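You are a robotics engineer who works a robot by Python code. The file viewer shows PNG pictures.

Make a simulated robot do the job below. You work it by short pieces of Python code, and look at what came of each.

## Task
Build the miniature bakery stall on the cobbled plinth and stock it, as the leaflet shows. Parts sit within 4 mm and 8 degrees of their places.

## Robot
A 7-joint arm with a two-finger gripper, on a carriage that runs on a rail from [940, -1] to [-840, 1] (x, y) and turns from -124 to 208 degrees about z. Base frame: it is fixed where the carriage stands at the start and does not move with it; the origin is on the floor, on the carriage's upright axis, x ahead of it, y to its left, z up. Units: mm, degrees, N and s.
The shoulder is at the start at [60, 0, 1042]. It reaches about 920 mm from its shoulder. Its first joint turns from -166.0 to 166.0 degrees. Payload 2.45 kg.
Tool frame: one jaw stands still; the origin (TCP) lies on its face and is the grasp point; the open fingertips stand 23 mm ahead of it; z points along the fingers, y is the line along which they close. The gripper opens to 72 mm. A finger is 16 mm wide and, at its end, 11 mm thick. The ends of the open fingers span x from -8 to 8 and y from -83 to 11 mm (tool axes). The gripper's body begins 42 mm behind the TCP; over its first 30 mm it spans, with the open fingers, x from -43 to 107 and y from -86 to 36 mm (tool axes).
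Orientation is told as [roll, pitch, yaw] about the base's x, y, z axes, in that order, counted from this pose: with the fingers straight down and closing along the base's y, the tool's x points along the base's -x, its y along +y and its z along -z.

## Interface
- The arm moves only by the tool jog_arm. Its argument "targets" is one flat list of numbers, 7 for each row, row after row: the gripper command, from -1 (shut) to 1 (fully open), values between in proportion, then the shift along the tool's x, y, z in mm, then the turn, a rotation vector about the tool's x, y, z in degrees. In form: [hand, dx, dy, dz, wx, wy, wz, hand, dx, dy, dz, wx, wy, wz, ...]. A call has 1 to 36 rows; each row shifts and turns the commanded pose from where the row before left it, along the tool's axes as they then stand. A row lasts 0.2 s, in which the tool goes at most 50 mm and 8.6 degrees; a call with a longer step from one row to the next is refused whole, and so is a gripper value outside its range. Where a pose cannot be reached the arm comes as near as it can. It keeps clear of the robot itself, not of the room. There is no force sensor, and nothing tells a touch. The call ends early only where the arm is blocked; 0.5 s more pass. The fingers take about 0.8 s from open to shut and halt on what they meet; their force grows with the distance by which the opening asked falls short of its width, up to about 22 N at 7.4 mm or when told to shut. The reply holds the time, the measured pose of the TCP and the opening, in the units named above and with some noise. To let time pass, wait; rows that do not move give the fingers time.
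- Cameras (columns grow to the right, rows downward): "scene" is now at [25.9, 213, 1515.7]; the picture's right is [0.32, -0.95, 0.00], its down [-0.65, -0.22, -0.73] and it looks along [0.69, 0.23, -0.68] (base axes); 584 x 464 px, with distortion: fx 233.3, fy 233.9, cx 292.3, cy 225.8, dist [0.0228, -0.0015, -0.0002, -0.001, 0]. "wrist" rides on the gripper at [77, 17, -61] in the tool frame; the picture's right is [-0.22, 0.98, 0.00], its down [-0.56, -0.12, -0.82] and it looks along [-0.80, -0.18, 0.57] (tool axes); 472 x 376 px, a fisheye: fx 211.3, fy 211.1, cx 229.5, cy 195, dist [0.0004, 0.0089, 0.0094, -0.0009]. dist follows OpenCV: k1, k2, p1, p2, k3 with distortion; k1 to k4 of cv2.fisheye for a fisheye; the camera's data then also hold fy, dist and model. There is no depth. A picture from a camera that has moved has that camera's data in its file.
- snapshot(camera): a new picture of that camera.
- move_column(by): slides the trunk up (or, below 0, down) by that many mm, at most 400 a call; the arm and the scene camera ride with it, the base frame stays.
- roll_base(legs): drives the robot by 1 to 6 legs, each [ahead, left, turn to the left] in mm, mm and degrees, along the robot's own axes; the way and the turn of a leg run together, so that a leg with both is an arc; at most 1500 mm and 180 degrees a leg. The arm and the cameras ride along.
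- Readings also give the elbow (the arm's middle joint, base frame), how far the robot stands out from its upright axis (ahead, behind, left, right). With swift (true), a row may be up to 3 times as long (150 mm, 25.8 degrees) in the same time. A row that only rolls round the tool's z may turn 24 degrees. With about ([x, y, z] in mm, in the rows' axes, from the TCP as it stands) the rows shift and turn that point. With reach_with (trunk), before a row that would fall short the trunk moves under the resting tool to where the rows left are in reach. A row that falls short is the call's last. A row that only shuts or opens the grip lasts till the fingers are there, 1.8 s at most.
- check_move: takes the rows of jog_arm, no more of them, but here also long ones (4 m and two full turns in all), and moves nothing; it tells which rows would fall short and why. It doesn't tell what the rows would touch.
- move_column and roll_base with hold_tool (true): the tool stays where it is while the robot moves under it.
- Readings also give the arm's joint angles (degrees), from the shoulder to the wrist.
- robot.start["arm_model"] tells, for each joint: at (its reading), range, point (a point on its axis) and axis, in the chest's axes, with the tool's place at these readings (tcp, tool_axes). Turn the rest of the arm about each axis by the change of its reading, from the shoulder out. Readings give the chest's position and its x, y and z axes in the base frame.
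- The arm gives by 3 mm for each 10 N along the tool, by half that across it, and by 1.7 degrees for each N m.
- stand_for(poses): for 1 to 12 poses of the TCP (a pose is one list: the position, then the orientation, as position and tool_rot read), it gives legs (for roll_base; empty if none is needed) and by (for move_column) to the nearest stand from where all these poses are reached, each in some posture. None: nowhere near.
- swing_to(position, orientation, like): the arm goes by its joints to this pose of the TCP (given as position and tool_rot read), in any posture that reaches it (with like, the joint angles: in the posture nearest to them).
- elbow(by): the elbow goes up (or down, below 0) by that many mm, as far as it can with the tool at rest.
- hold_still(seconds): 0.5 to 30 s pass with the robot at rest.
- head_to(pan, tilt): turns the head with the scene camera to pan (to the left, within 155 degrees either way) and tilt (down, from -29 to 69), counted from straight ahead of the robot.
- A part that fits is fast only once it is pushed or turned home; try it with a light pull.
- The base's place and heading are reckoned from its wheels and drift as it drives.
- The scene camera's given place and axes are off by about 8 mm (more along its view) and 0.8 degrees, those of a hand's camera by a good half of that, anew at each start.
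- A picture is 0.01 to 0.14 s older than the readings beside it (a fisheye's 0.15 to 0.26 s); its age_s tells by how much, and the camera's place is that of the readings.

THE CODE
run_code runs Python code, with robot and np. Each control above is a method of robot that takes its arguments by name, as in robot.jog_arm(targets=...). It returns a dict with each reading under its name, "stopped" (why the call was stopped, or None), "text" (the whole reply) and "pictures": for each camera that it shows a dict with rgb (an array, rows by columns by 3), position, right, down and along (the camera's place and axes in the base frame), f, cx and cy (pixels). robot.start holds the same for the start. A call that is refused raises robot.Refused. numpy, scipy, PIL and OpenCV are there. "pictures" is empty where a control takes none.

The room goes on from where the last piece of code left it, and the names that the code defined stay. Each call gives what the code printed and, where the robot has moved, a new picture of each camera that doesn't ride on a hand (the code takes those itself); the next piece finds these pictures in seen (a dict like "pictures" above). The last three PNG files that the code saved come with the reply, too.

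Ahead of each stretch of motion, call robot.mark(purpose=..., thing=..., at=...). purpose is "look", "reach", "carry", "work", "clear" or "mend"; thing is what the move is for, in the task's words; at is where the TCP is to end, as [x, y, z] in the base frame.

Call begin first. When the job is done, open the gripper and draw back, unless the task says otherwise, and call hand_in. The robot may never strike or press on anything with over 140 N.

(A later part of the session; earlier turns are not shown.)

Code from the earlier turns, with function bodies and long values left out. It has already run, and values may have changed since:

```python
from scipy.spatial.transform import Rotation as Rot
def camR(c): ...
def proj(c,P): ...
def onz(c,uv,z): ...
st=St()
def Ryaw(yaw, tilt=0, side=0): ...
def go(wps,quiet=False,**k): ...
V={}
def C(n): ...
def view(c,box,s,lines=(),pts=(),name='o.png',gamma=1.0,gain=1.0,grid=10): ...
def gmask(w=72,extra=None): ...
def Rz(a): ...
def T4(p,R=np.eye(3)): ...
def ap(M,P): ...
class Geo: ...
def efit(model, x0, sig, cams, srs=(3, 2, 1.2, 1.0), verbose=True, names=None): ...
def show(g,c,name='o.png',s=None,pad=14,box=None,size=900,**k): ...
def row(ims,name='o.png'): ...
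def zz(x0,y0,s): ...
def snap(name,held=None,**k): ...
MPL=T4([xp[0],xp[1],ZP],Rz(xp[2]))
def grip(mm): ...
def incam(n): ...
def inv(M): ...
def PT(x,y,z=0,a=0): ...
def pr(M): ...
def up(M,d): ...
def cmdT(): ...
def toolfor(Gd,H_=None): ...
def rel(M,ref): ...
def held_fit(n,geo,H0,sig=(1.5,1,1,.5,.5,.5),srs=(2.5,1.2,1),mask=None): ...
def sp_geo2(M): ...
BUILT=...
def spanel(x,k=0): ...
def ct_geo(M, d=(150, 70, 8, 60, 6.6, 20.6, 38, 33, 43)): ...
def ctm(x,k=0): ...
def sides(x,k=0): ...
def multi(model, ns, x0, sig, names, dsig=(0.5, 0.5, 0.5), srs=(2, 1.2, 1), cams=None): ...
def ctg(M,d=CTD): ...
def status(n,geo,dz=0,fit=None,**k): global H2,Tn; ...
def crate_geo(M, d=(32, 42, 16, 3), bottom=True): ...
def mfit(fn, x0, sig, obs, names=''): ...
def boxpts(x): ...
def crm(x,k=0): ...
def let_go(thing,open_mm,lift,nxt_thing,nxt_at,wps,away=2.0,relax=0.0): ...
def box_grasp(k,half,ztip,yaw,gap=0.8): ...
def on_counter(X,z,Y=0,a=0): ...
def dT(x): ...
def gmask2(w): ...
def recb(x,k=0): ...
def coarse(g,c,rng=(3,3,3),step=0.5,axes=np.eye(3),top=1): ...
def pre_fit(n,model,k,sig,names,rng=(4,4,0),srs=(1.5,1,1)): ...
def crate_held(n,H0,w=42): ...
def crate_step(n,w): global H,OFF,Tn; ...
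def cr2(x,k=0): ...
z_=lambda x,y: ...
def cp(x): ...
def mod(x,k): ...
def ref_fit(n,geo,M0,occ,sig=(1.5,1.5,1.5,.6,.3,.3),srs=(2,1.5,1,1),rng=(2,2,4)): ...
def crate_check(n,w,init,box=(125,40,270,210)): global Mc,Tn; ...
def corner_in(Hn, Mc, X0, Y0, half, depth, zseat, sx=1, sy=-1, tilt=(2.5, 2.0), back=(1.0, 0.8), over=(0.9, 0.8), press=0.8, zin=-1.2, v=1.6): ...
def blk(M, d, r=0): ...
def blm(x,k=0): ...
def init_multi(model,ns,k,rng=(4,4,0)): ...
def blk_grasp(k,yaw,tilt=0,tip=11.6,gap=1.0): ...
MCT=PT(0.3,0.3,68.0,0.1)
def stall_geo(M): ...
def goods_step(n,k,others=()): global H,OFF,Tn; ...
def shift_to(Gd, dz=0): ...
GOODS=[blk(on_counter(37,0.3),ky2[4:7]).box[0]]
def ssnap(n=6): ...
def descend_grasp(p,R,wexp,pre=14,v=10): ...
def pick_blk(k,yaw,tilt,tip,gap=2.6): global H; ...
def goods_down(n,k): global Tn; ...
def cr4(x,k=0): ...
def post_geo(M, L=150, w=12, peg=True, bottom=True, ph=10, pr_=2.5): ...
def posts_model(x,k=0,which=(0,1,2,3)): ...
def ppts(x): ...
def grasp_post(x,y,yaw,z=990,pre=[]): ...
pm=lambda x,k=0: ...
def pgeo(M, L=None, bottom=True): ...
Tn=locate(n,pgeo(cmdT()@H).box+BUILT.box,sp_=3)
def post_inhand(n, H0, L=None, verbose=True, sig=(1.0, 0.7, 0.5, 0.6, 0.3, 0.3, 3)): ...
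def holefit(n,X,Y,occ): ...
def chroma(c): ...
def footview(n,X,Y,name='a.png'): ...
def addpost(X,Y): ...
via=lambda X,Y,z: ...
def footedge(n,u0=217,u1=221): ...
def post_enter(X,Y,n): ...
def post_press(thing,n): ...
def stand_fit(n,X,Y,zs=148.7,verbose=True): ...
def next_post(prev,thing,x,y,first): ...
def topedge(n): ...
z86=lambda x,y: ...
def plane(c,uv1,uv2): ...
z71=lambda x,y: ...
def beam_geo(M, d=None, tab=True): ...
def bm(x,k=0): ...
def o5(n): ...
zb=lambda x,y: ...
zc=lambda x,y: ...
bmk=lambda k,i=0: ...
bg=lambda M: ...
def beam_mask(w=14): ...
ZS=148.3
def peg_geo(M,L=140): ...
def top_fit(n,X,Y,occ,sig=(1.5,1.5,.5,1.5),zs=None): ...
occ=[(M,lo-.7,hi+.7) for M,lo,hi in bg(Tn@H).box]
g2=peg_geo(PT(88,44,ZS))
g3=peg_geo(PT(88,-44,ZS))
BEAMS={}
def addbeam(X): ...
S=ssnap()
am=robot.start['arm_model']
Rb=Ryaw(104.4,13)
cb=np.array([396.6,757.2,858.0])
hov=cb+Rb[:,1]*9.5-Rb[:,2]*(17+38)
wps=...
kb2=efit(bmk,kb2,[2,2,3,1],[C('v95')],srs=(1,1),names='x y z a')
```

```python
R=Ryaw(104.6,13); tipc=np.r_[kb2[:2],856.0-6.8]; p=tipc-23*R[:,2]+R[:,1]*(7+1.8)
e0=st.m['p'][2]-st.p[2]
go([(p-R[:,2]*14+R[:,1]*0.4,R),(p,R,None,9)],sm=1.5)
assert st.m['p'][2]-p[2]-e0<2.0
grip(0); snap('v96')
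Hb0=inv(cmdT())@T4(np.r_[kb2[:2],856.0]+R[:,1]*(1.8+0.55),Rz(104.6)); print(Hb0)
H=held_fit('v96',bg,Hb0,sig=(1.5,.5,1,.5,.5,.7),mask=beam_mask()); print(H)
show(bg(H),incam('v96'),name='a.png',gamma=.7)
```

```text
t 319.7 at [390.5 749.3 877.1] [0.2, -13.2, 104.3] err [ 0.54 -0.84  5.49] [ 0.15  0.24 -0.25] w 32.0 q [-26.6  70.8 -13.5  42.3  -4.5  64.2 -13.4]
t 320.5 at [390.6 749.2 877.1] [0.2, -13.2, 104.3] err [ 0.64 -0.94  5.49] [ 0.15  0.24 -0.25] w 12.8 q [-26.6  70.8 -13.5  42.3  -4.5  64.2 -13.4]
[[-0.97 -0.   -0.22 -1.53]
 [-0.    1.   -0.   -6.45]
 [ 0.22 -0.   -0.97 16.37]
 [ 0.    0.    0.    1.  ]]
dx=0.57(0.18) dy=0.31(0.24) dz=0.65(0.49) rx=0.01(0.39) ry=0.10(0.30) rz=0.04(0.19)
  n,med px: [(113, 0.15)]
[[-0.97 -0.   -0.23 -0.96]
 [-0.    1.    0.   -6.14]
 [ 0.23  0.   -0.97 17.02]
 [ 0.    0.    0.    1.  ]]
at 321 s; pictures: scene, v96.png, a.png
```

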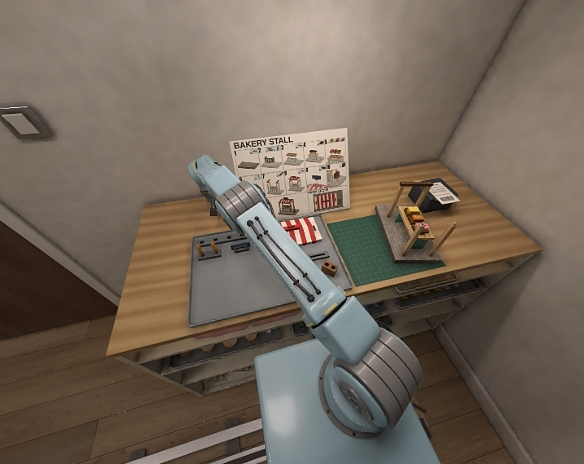

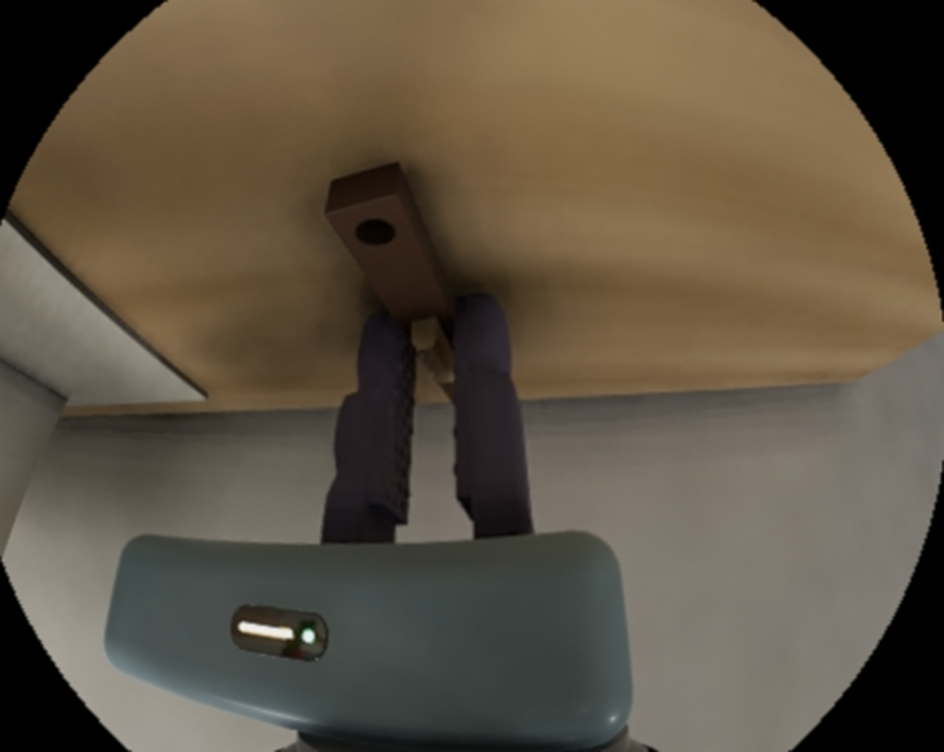

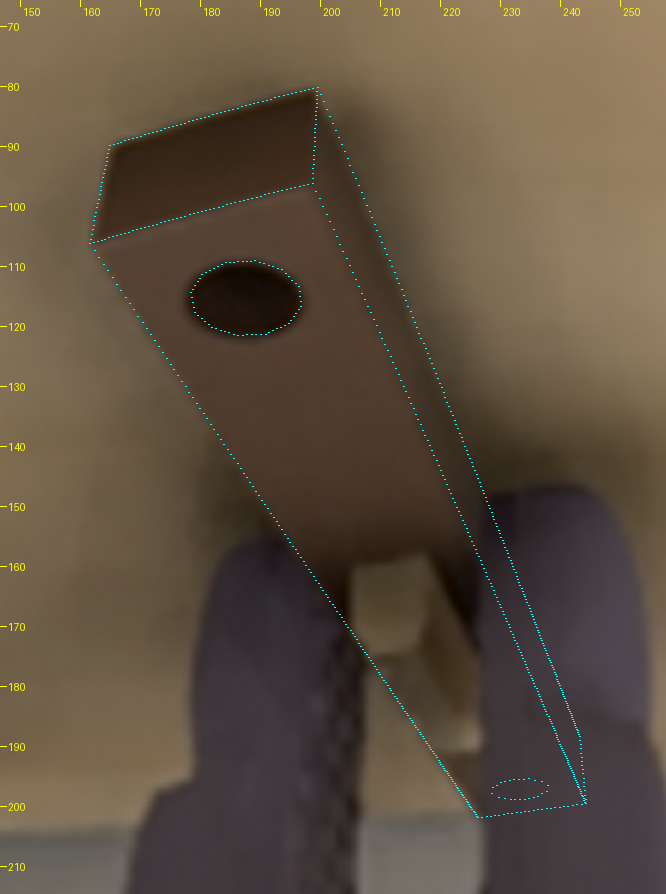

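```python
H[:3,3]=[-1.1,-6.3,16.9]
GOAL=PT(-88,0,158.3,-90); OFF=np.eye(4)
p,R=pr(toolfor(up(GOAL,23)))
robot.mark(purpose='carry',thing='second beam',at=(p-[0,0,23]).tolist())
p0=st.p.copy()
go([(p0+[0,0,12],None,None,12),(p0+[-2,-14,48],None,None,30),([385,660,968],None),([470,545,1018],Ryaw(93,13)),([760,435,1078],Ryaw(36,13)),(p+[-55,12,18],R),(p,R,None,25)],sm=2)
status('v97',bg,dz=1.5,fit=bg,sig=(1.5,.5,.3,.5,1.5,.7),mask=beam_mask()); view(C('v97'),(0,0,472,376),2,name='b.png')
occ=[(M,lo-.7,hi+.7) for M,lo,hi in bg(Tn@H).box]
x,g=top_fit('v97',-88,44,occ)
g2=peg_geo(PT(-88,44,ZS+.4)); g2.box+=occ
g3=peg_geo(PT(-88,-44,ZS+.4)); g2.seg+=g3.seg; g2.box+=g3.box
row([show(g2,C('v97'),name=None,box=(165,5,245,125),s=8),view(C('v97'),(165,5,245,125),8,name=None)],'a.png')
```

```text
t 326.7 at [1023.9  351.7 1071.8] [0.1, -13.1, -13.7] err [-1.22 -1.61  2.73] [ 0.1  -0.02  0.03] w 12.8 q [  1.2  25.9 -58.8 112.3   2.9  53.4  24. ]
locate: too few 3
Traceback (most recent call last):
  File "code163", line 7, in <module>
    status('v97',bg,dz=1.5,fit=bg,sig=(1.5,.5,.3,.5,1.5,.7),mask=beam_mask()); view(C('v97'),(0,0,472,376),2,name='b.png')
    ~~~~~~^^^^^^^^^^^^^^^^^^^^^^^^^^^^^^^^^^^^^^^^^^^^^^^^^^^^^^^^^^^^^^^^^^^
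  File "code73", line 7, in status
    Tn=locate(n,geo(up(cmdT(),dz)@H).box+BUILT.box,sp_=3); print('part vs goal',rel(Tn@H,GOAL))
                                                                                    ~~^~
ValueError: matmul: Input operand 0 does not have enough dimensions (has 0, gufunc core with signature (n?,k),(k,m?)->(n?,m?) requires 1)
at 327 s; pictures: scene
```

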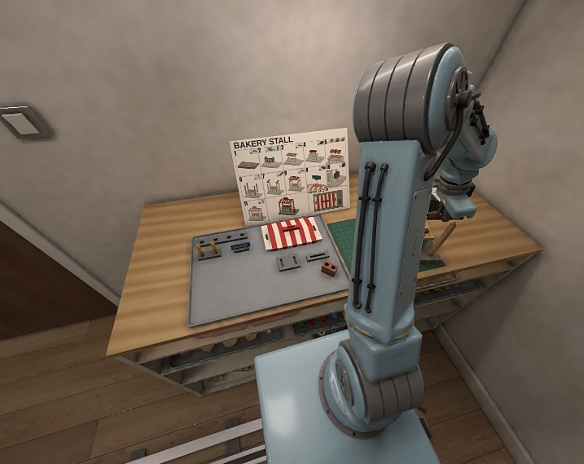

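```python
view(C('v97'),(0,0,472,376),2,name='b.png')
g2=peg_geo(PT(-88,44,ZS+.4)); g2.box+=bg(up(cmdT(),1.5)@H).box
g3=peg_geo(PT(-88,-44,ZS+.4)); g2.seg+=g3.seg; g2.box+=g3.box
row([show(g2,C('v97'),name=None,box=(165,0,245,125),s=8),view(C('v97'),(165,0,245,125),8,name=None)],'a.png')
```

```text
at 327 s; pictures: b.png, a.png
```

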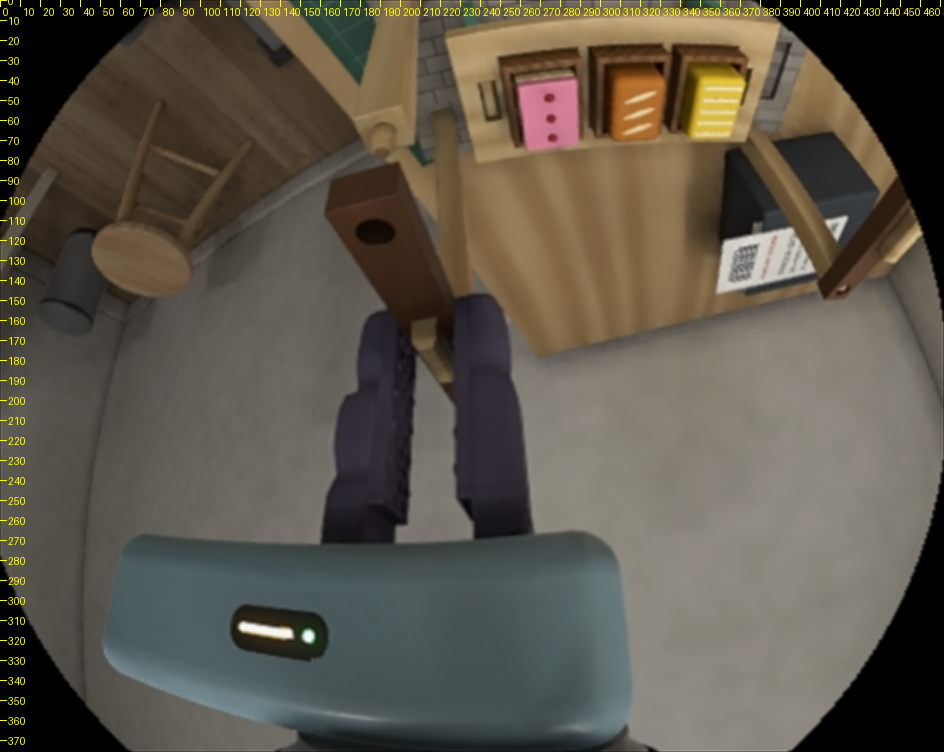

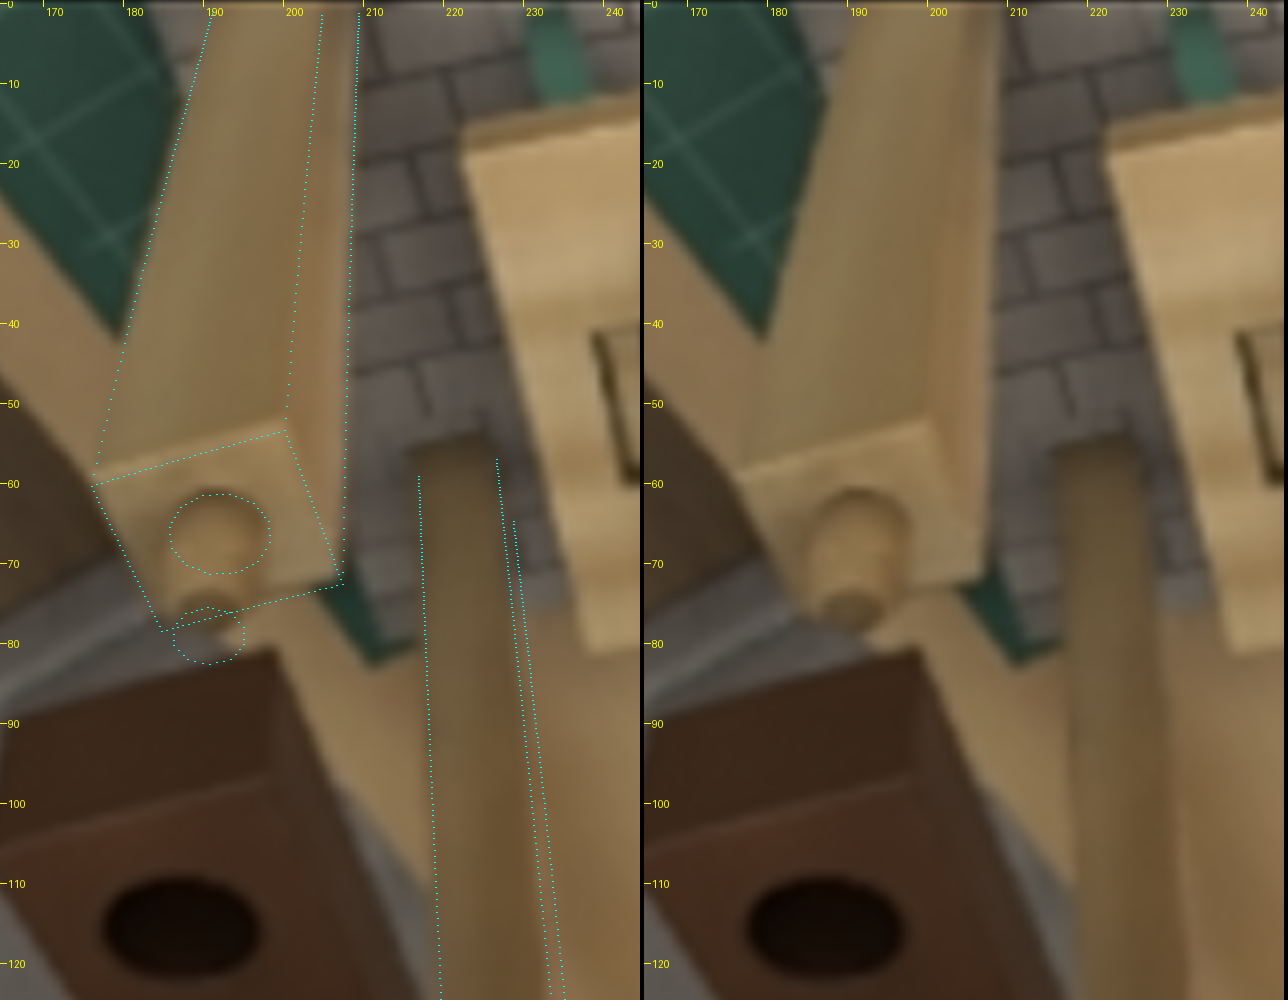

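```python
ZS=148.8
def frame_geo(M,beams=(88,)):
    g=stall_geo(M@inv(MPL)@MCT)
    for X in (-88,88):
        for Y in (-44,44):
            h=post_geo(M@T4([X,Y,ZS]),L=146,w=11.8,bottom=False,ph=9,pr_=3); g.seg+=h.seg; g.box+=h.box
    for X in beams:
        h=beam_geo(M@T4([X,0,158.3],Rz(-90)),tab=False); g.seg+=h.seg; g.box+=h.box
    g.box+=[(M@inv(MPL)@A,lo,hi) for A,lo,hi in GOODS.box] if hasattr(GOODS,'box') else []
    return g
V['v97']['mask']=gmask(14)
occ=[(M,lo-1,hi+1) for M,lo,hi in bg(up(cmdT(),1.5)@H).box]
Tn,gg=ref_fit('v97',frame_geo,MPL,occ,sig=(1.5,1.5,2,.3,.3,.3),rng=(2,2,3))
print('tool-cmd',rel(Tn,cmdT()),Tn[:3,3]-st.p,'part vs goal',rel(Tn@H,GOAL))
H2=held_fit('v97',bg,H,sig=(1.5,.5,.3,.5,1.5,.7),mask=beam_mask()); print(rel(Tn@H2,GOAL))
show(gg,C('v97'),name='a.png',box=(165,0,472,160),s=4)
```

```text
ref [-1.32 -0.21 -0.91  0.33  0.22  0.12] score 559
tool-cmd [ 1.02  0.58 -2.37 -0.18 -0.33  0.16] [-1.35  0.93  2.07] part vs goal [-1.45  0.63 25.08  0.22 -0.33 -0.12]
dx=0.07(0.14) dy=-0.06(0.12) dz=0.15(0.22) rx=0.10(0.40) ry=-0.26(0.31) rz=0.00(0.17)
  n,med px: [(127, 0.12)]
[-1.48  0.57 24.92  0.12 -0.59 -0.14]
at 327 s; pictures: a.png
```

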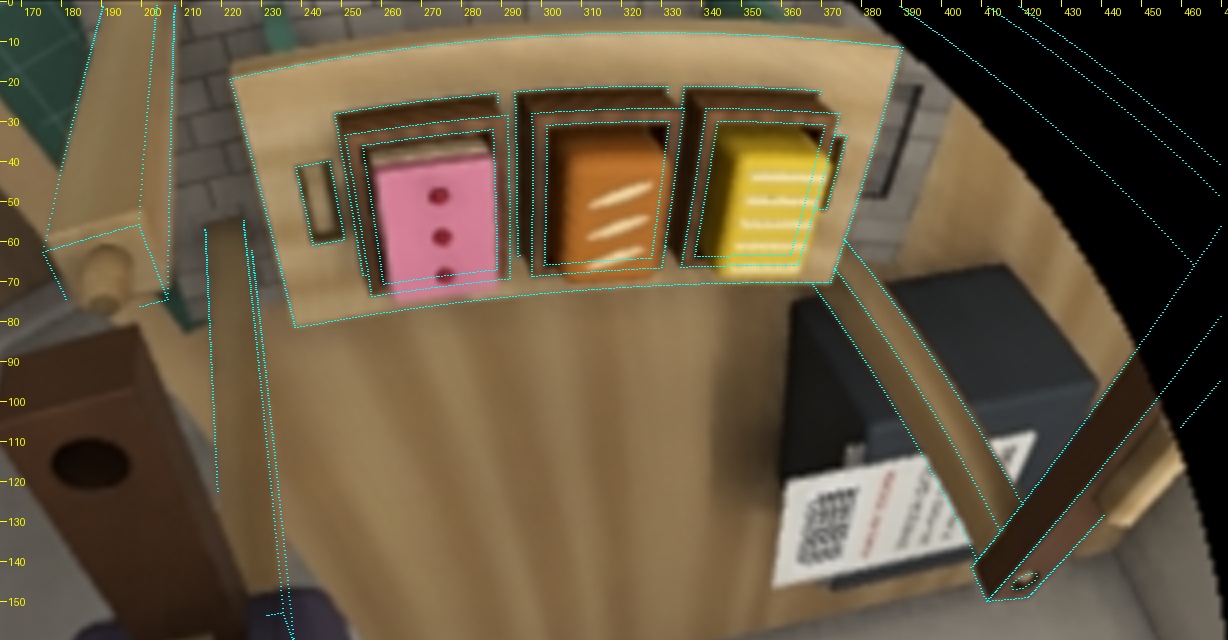

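```python
def camat(n,T):
    c=dict(incam(n)); R=T[:3,:3]
    for k in ('right','down','along'): c[k]=R@np.array(c[k])
    c['position']=ap(T,[c['position']])[0]; c['mask']=gmask(14); return c
def gfit(n,T0,occ,zs=ZS,sigt=(2,2,2,.3,.3,.3),sl=1.0):
    # tool pose + lean of every post
    ci=camat(n,T0)
    def mod(x,k):
        M=MPL@dT(x[:6]); g=stall_geo(M@inv(MPL)@MCT); i=0
        for X,Y in ((-88,44),(-88,-44),(88,-44),(88,44)):
            d=x[6+2*i:8+2*i]; i+=1
            R=Rot.from_rotvec([-d[1]/155,d[0]/155,0]).as_matrix()
            Mp=M@T4([X+d[0],Y+d[1],zs],R); h=post_geo(Mp,L=zs,w=11.8,bottom=True,peg=False); 
            if i==1: h.addcirc(Mp,0,0,1.7,z=x[14],n=10)
            g.seg+=h.seg; g.box+=h.box
        h=beam_geo(M@T4([88+(x[10]+x[12])/2,(x[11]+x[13])/2,158.3],Rz(-90)),tab=False); g.seg+=h.seg; g.box+=h.box+occ
        for X in (-37,0,37): g.box.append((M@T4([X,0,0]),np.array([-13.5,-18.,70]),np.array([13.5,18.,89])))
        return g
    x=efit(mod,np.r_[np.zeros(6),0,1.2,0,0,0,0,0,0,9],list(sigt)+[sl]*8+[1],[ci],srs=(2.5,1.5,1,1),names='x y z rx ry rz aX aY bX bY cX cY dX dY ph')
    return MPL@inv(MPL@dT(x[:6]))@T0,x,mod(x,0),ci
Tg,xg,gg,ci=gfit('v97',Tn,occ)
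print('tool-cmd',Tg[:3,3]-st.p,rel(Tg,cmdT())[3:],'part vs goal',rel(Tg@H,GOAL))
show(gg,ci,name='a.png',box=(165,0,300,160),s=7)
```

```text
x=0.03(0.10) y=-0.19(0.16) z=-0.10(0.12) rx=-0.08(0.11) ry=-0.07(0.08) rz=-0.20(0.05) aX=0.80(0.13) aY=0.80(0.23) bX=0.57(0.25) bY=-0.05(0.97) cX=0.71(0.56) cY=0.82(0.54) dX=-0.31(0.58) dY=0.02(0.70) ph=8.47(0.33)
  n,med px: [(839, 0.2)]
tool-cmd [-0.94  1.03  2.29] [-0.16 -0.25 -0.05] part vs goal [-1.07  0.83 25.29  0.15 -0.25  0.09]
at 327 s; pictures: a.png
```

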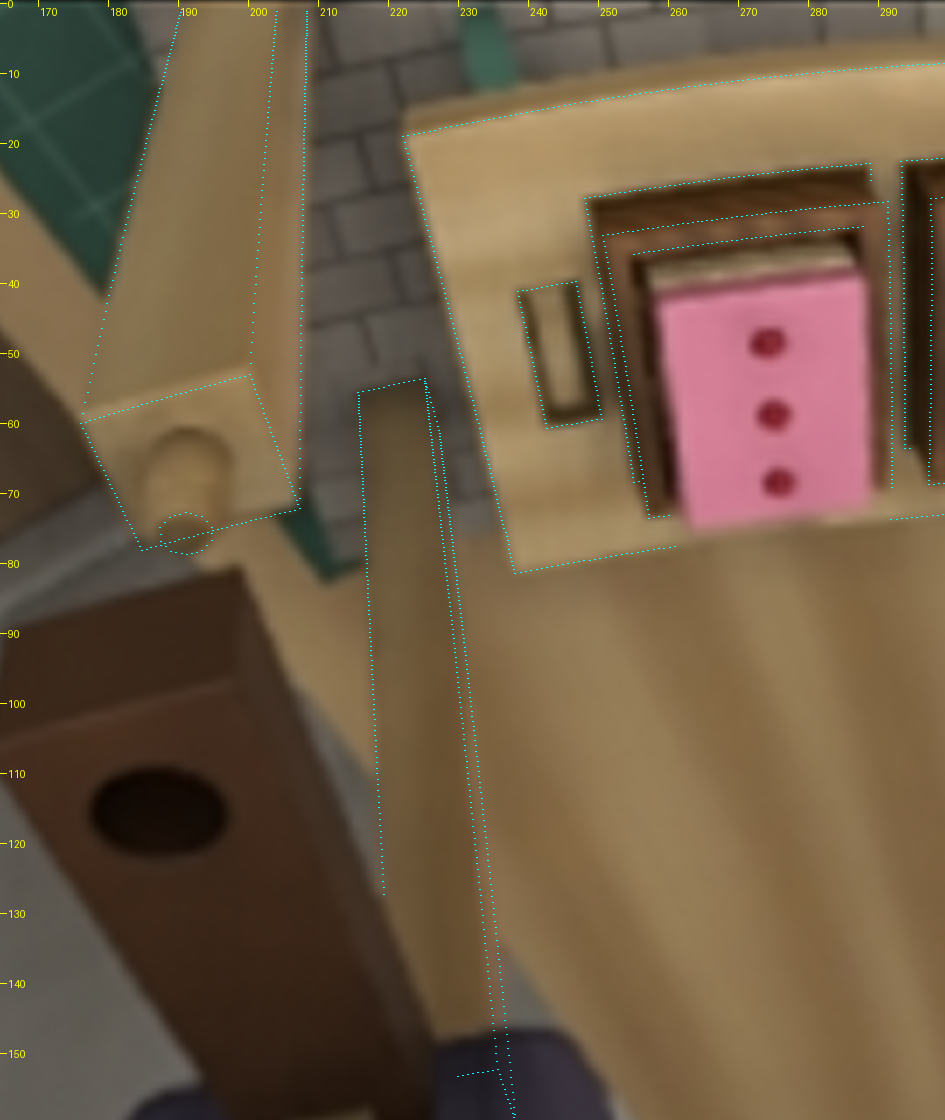

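```python
Tn=Tg; GOAL=PT(-88+0.6,0.7,158.3,-90)
q=shift_to(GOAL,0); z0=st.m['p'][2]-st.p[2]; D97=Tg@inv(cmdT())
go([(q+[0,0,12],None,None,8),(q+[0,0,4.2],None,None,2.5)],sm=1)
print('give',st.m['p'][2]-st.p[2]-z0)
snap('v98',save=False); T0=D97@cmdT(); occ=[(M,lo-1,hi+1) for M,lo,hi in bg(T0@H).box]
Tg,xg,gg,ci=gfit('v98',T0,occ); print('tool-cmd',Tg[:3,3]-st.p,'part vs goal',rel(Tg@H,GOAL))
H2=held_fit('v98',bg,H,sig=(1.5,.5,.3,.5,2.5,.7),mask=beam_mask()); print(rel(Tg@H2,GOAL))
view(C('v98'),(155,15,255,165),6,name='a.png')
```

```text
t 328.7 at [1025.7  351.4 1049.6] [0.1, -13.1, -13.7] err [ 0.27 -1.6   1.63] [ 0.1  -0.02  0.03] w 12.8 q [  2.9  27.4 -56.9 114.3   6.   49.5  23.6]
give -1.5079748862726774
x=0.99(0.09) y=-0.24(0.15) z=0.58(0.10) rx=-0.18(0.10) ry=-0.05(0.07) rz=0.06(0.05) aX=1.35(0.14) aY=1.61(0.21) bX=0.47(0.28) bY=0.04(0.96) cX=0.34(0.57) cY=0.98(0.53) dX=-0.40(0.60) dY=0.39(0.74) ph=9.00(1.00)
  n,med px: [(865, 0.19)]
tool-cmd [-0.8   0.21  1.81] part vs goal [ 0.28 -0.79  3.71  0.09 -0.07  0.03]
dx=-0.41(0.22) dy=0.04(0.13) dz=0.08(0.23) rx=0.01(0.43) ry=-1.00(0.44) rz=-0.34(0.25)
  n,med px: [(112, 0.12)]
[ 0.7  -0.74  3.72  0.   -1.07  0.36]
at 329 s; pictures: scene, a.png
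```

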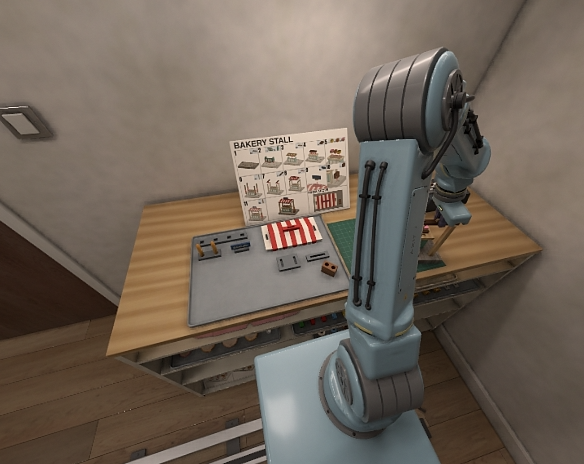

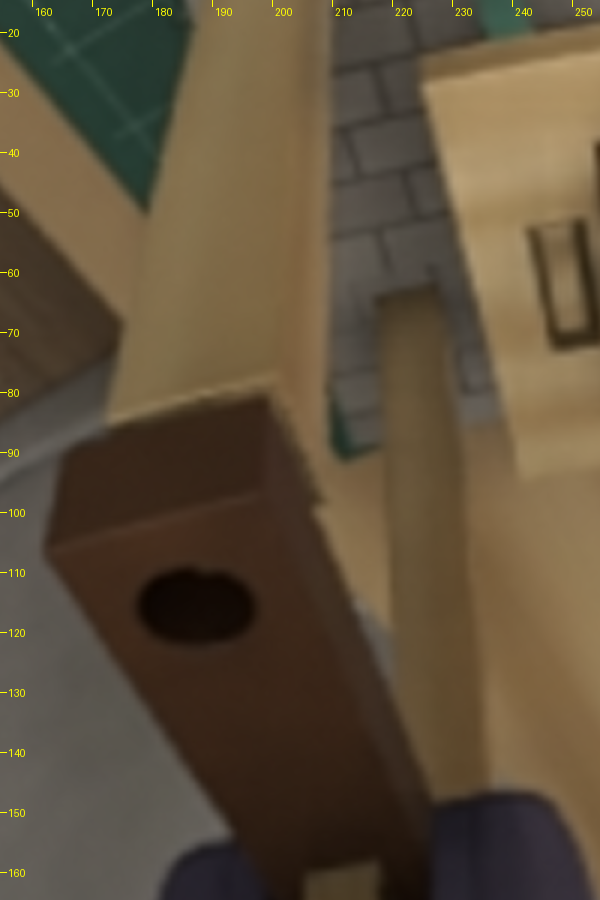

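```python
t=st.p+[0,0,-6.8]+MPL[:3,0]*0.6+MPL[:3,1]*0.3; robot.mark(purpose='work',thing='second beam',at=t.tolist())
D98=Tg@inv(cmdT()); go([(t,None,None,2.2)],sm=1)
print('give',st.m['p'][2]-st.p[2]-z0)
snap('v99',save=False); T0=up(D98@cmdT(),3); occ=[(M,lo-1,hi+1) for M,lo,hi in bg(T0@H).box]
Tg,xg,gg,ci=gfit('v99',T0,occ); print('tool-cmd',Tg[:3,3]-st.p,'part vs goal',rel(Tg@H,GOAL))
H2=held_fit('v99',bg,H,sig=(1.5,.5,.3,.5,2.5,.7),mask=beam_mask()); print(rel(Tg@H2,GOAL))
view(C('v99'),(155,15,255,215),5,name='a.png',gamma=.8)
```

```text
t 330.4 at [1025.4  351.9 1046.5] [0.1, -13.2, -13.7] err [ 0.12 -1.75  5.33] [ 0.07 -0.12  0.03] w 12.8 q [  3.3  27.9 -56.4 114.5   6.7  48.7  23.6]
give 2.192025113727368
x=-0.35(0.10) y=0.66(0.16) z=0.46(0.10) rx=0.07(0.11) ry=-0.01(0.07) rz=0.03(0.05) aX=1.40(0.22) aY=1.50(0.48) bX=0.32(0.32) bY=-0.05(0.97) cX=-0.03(0.40) cY=1.08(0.39) dX=0.12(0.45) dY=0.73(0.60) ph=9.00(1.00)
  n,med px: [(863, 0.2)]
tool-cmd [-0.29  0.47  4.35] part vs goal [ 0.42  0.19 -0.54  0.09 -0.14 -0.  ]
dx=0.00(0.14) dy=-0.04(0.12) dz=0.18(0.22) rx=0.09(0.41) ry=-0.32(0.32) rz=-0.08(0.18)
  n,med px: [(126, 0.1)]
[ 0.46  0.14 -0.71 -0.02 -0.46  0.05]
at 331 s; pictures: scene, a.png
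```

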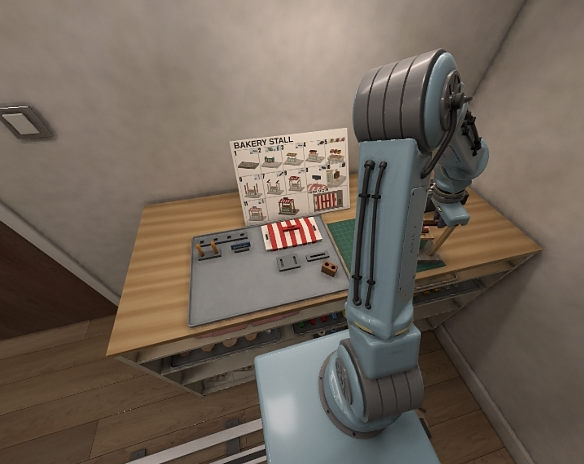

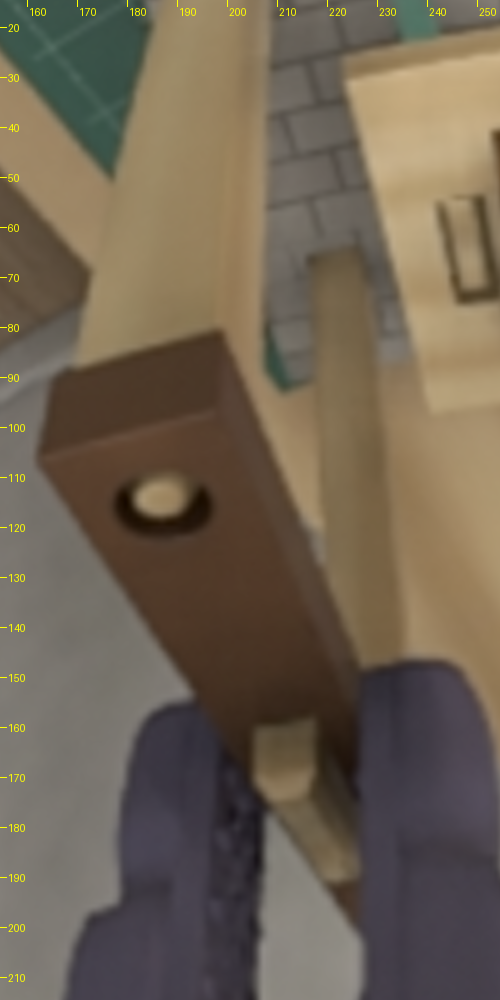

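```python
addbeam(-88)
for n in V:
    c=C(n); P=np.array([660,545,885.]); uv=proj(c,[P])[0]; d=np.linalg.norm(np.array(c['position'])-P); v=(P-c['position'])@camR(c).T
    if 0<uv[0]<472 and 0<uv[1]<265 and v[2]>0 and d<420: print(n,uv,d,c['position'])
view(C('v72'),(0,15,170,175),6,name='a.png')
view(C('v71'),(30,5,185,135),7,name='b.png')
view(C('v20'),(0,0,472,376),2,name='c.png')
```

```text
v7 [342.96  27.19] 208.55282213366837 [ 618.71  454.98 1068.54]
v8 [369.7  27.3] 170.57197018969856 [ 628.87  455.01 1026.52]
v9 [435.84  52.63] 135.79364236702082 [632.13 445.8  973.45]
v20 [224.02 198.58] 250.75718613021317 [ 610.2   342.63 1024.45]
v27 [189.31 202.84] 262.51669104343176 [ 566.2   343.33 1024.45]
v37 [382.59 231.13] 337.9203441378363 [382.63 377.8  981.45]
v57 [229.43 262.23] 359.4129955555798 [464.02 261.56 987.13]
v59 [209.87 264.49] 366.9876024320916 [432.4  275.1  985.14]
v66 [ 19.28 175.84] 258.0206393725244 [654.54 307.23 985.05]
v71 [88.37 91.67] 320.37885182185875 [ 456.2   487.63 1125.45]
v72 [ 56.79 124.41] 268.56850021263796 [ 454.85  490.23 1049.45]
v78 [ 37.64 137.07] 305.5996690007814 [ 408.4   489.83 1049.45]
v82 [ 22.37 147.03] 344.49491830894834 [ 362.4   489.63 1049.45]
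v86 [ 10.23 155.4 ] 384.96028339036593 [ 316.4   489.43 1049.45]
v90 [121.4 245.7] 287.7813160020023 [474.04 343.1  971.45]
at 331 s; pictures: a.png, b.png, c.png
```

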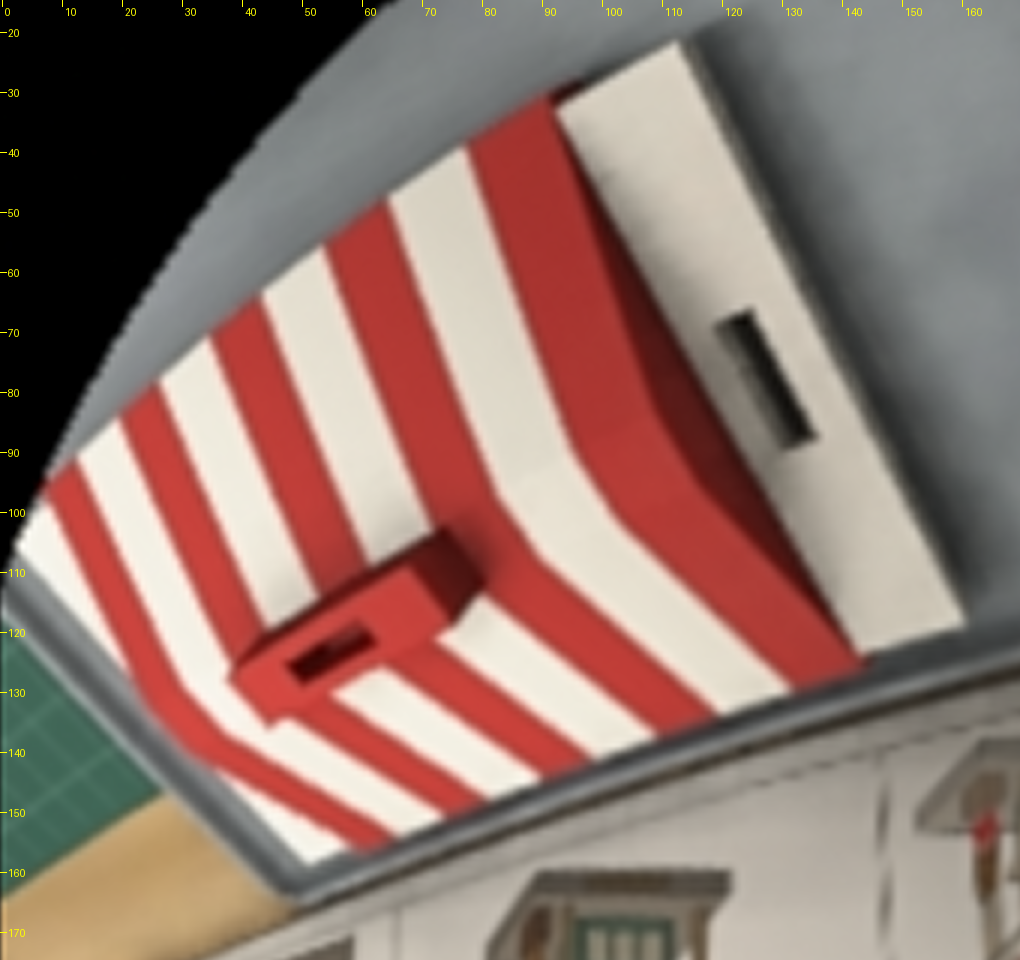

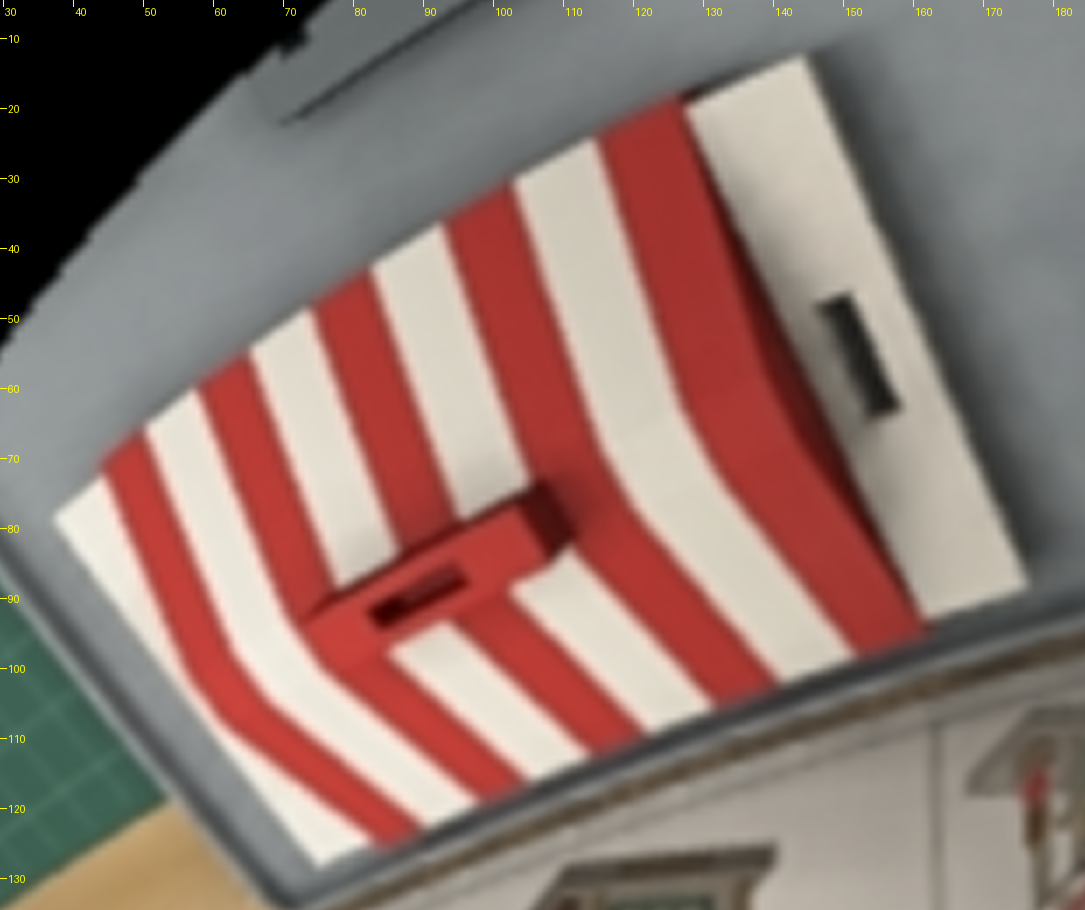

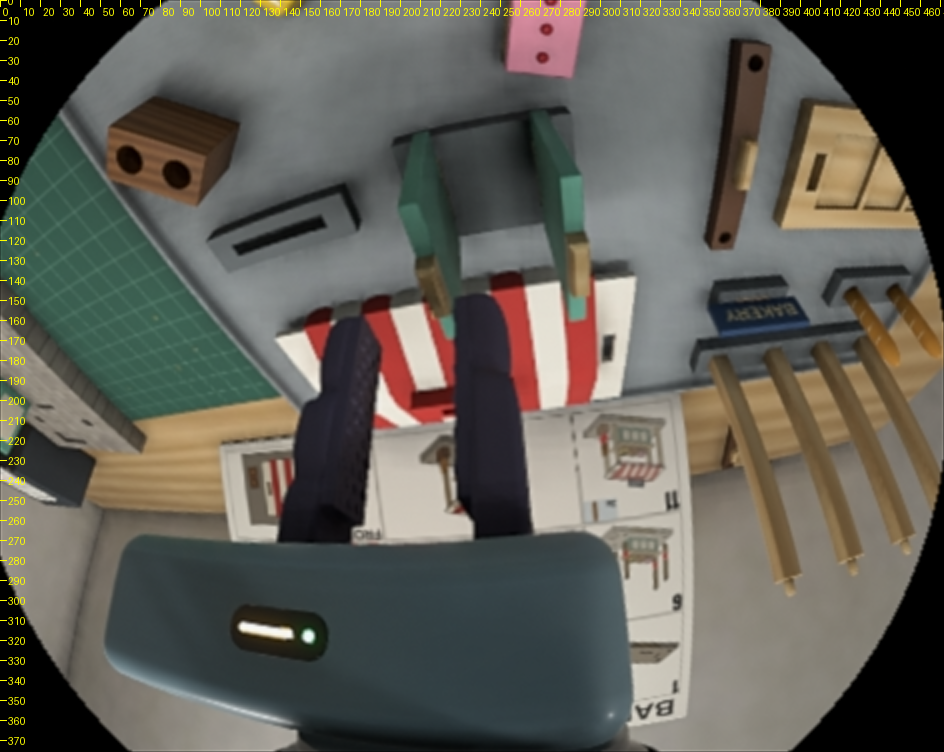

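```python
def crop(n,P,s=5,pad=8,**k):
    uv=proj(C(n),P); lo=np.maximum(uv.min(0)-pad,0); hi=np.minimum(uv.max(0)+pad,[472,376]); return view(C(n),(lo[0],lo[1],hi[0],hi[1]),s,name=None,**k)
PR=[[x,y,z] for x in (555,765) for y in (480,610) for z in (853,895)]
row([crop('v32',PR,6,gamma=.8),crop('v37',PR,6,gamma=.8)],'a.png')
row([crop('v90',PR,5,gamma=.8),crop('v7',PR,3,gamma=.8)],'b.png')
row([view(C('v73'),(345,70,472,250),6,name=None).rotate(180),view(C('v72'),(75,150,130,220),10,name=None).rotate(180)],'c.png')
```

```text
at 331 s; pictures: a.png, b.png, c.png
```

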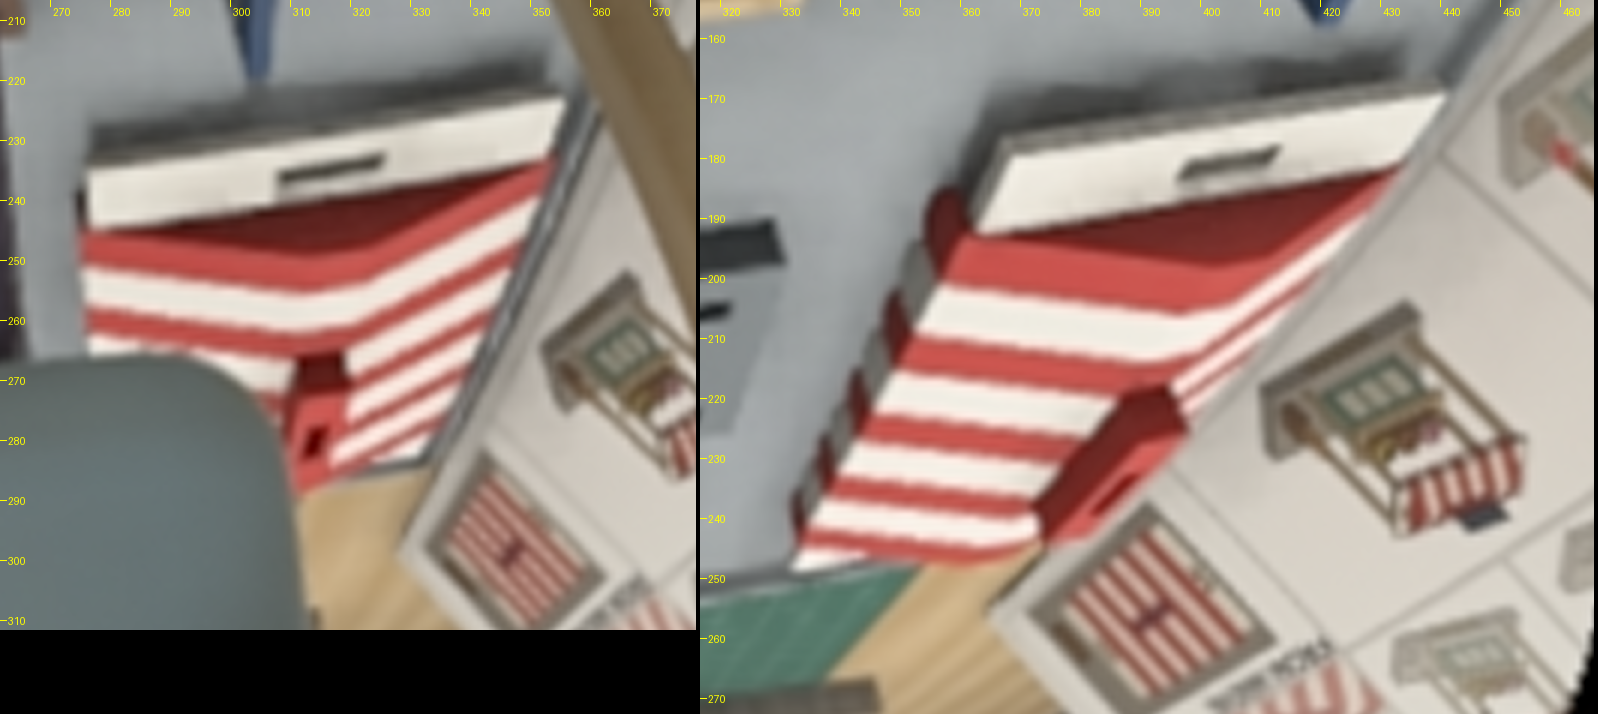

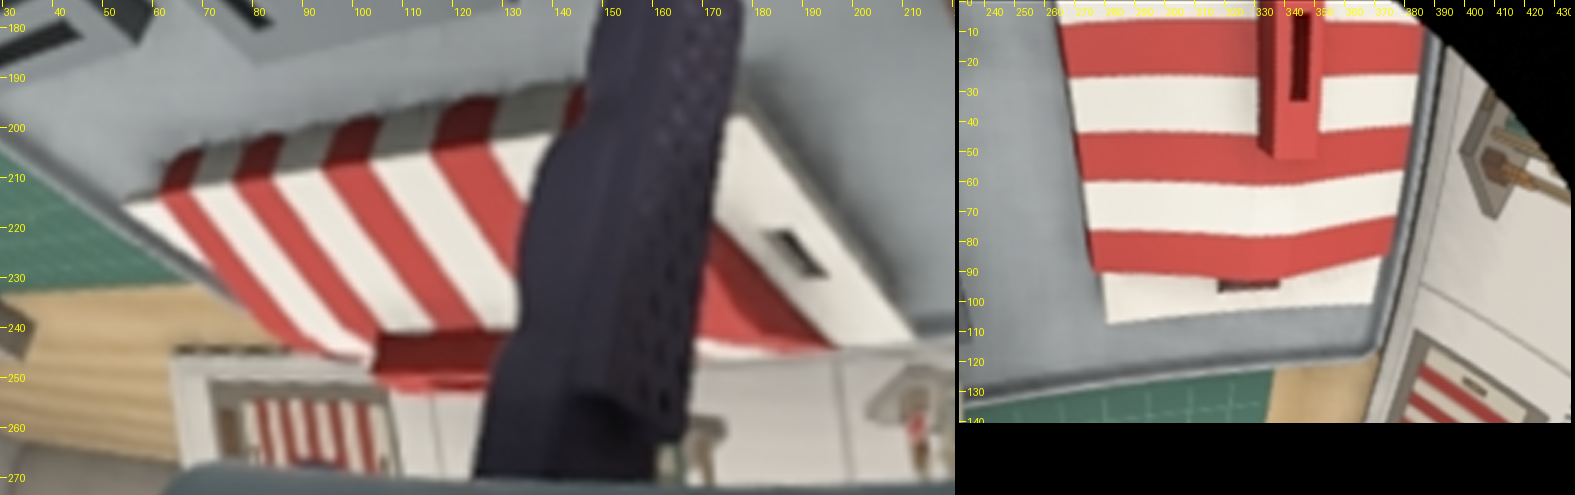

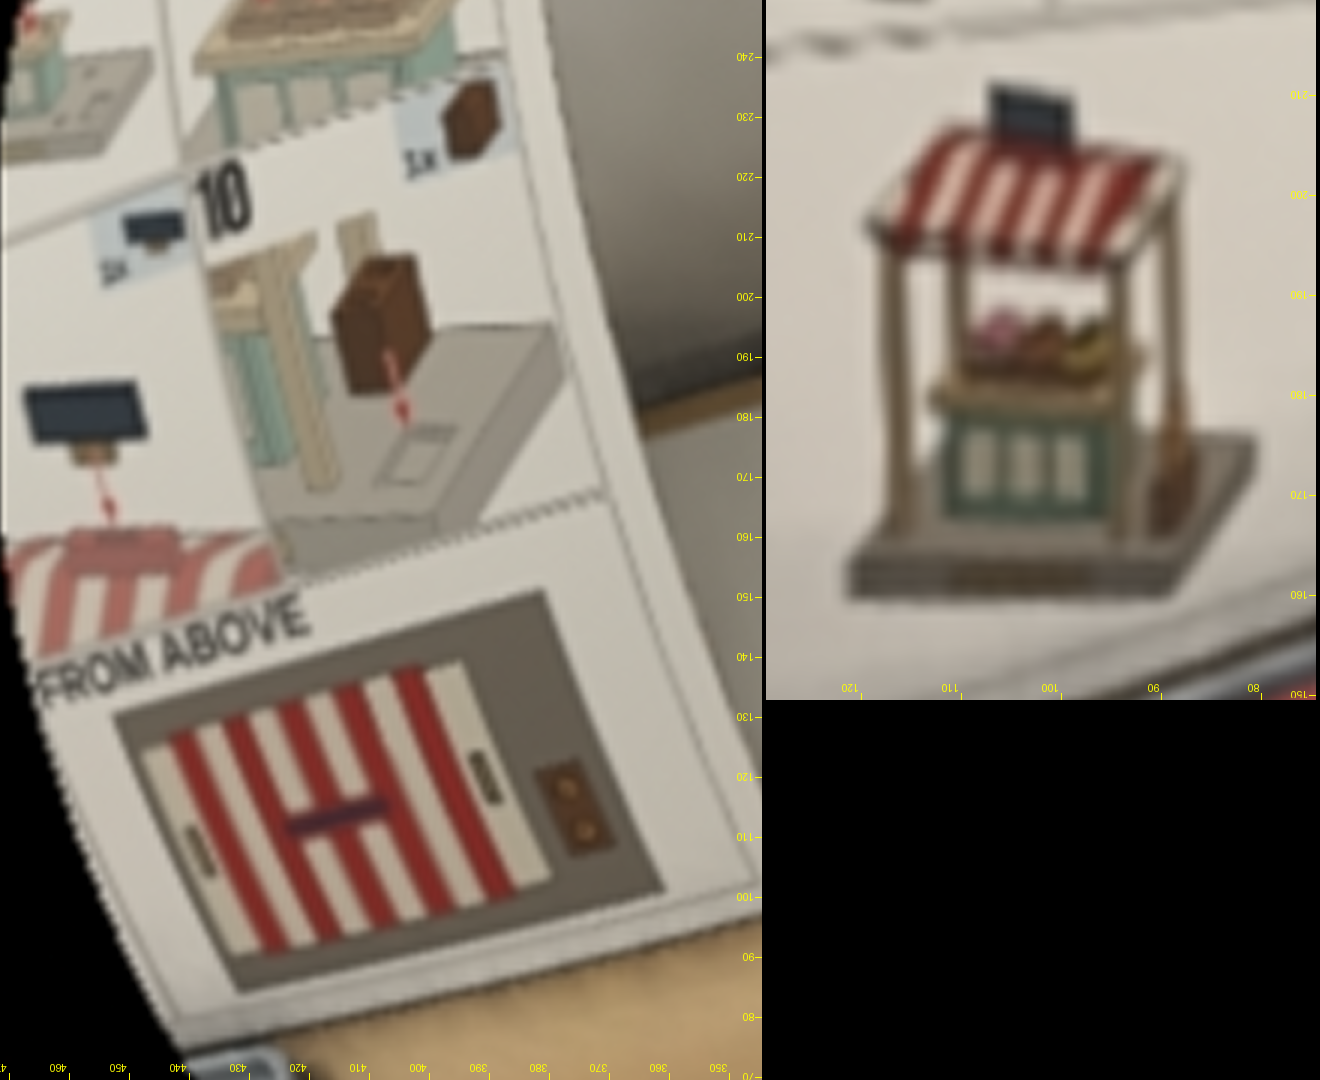

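```python
z72=zz(0,15,6); z71=zz(30,5,7)
def roof_pts(x):
    cx,cy,cz,a,L,W,bl,bw,bz,Ls,rz,rw=x; M=T4([cx,cy,cz],Rz(a))
    return ap(M,[[-L/2,-W/2,0],[-L/2,W/2,0],[L/2,W/2,0],[L/2,-W/2,0],[-88,0,0],[-bl/2,-bw/2,bz],[-bl/2,bw/2,bz],[bl/2,bw/2,bz],[bl/2,-bw/2,bz],[-Ls/2,-W/2,0],[-Ls/2,W/2,0],[-Ls/2,-rw/2,rz],[-Ls/2,rw/2,rz],[-bl/2,-bw/2,rz],[-bl/2,bw/2,rz]])
c2,c1,c37=C('v72'),C('v71'),C('v37')
def org(n,P,pad=8):
    uv=proj(C(n),P); lo=np.maximum(uv.min(0)-pad,0); return int(lo[0]),int(lo[1])
z37=lambda x,y:zz(*org('v37',PR),6)(x-700,y); z7=lambda x,y:zz(*org('v7',PR),3)(x-959,y)
obs=[(c2,0,z72(680,40)),(c2,1,z72(966,626)),(c2,2,z72(308,866)),(c2,4,z72(767,380)),(c2,5,z72(410,564)),(c2,6,z72(451,628)),(c2,7,z72(271,727)),(c2,8,z72(228,682)),(c2,9,z72(555,108)),(c2,10,z72(860,657)),(c2,11,z72(657,415)),(c2,12,z72(700,483)),(c2,13,z72(445,524)),(c2,14,z72(487,588)),
(c1,0,z71(804,54)),(c1,1,z71(1030,585)),(c1,2,z71(317,868)),(c1,3,z71(50,518)),(c1,4,z71(858,357)),(c1,9,z71(684,105)),(c1,10,z71(925,620)),(c1,5,z71(516,503)),(c1,6,z71(551,560)),
(c37,0,z37(1012,155)),(c37,1,z37(1447,92)),(c37,4,z37(1230,163)),(c37,9,z37(975,234)),(c37,3,z37(790,571)),
(C('v7'),3,z7(1107,324)),(C('v7'),2,z7(1372,303)),(C('v7'),8,z7(1277,158)),(C('v7'),7,z7(1316,158))]
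xr=mfit(roof_pts,[660,545,865,0,200,116,56,16,32,152,20,20],[20,20,10,5,10,10,10,5,10,10,10,10],obs)
```

```text
[649.02 540.12 867.53   0.48 201.61 109.44  60.72  13.    28.29 156.97  15.8   13.24] rms px 0.6007920810955583
at 331 s; pictures: none, as the robot has not moved
```

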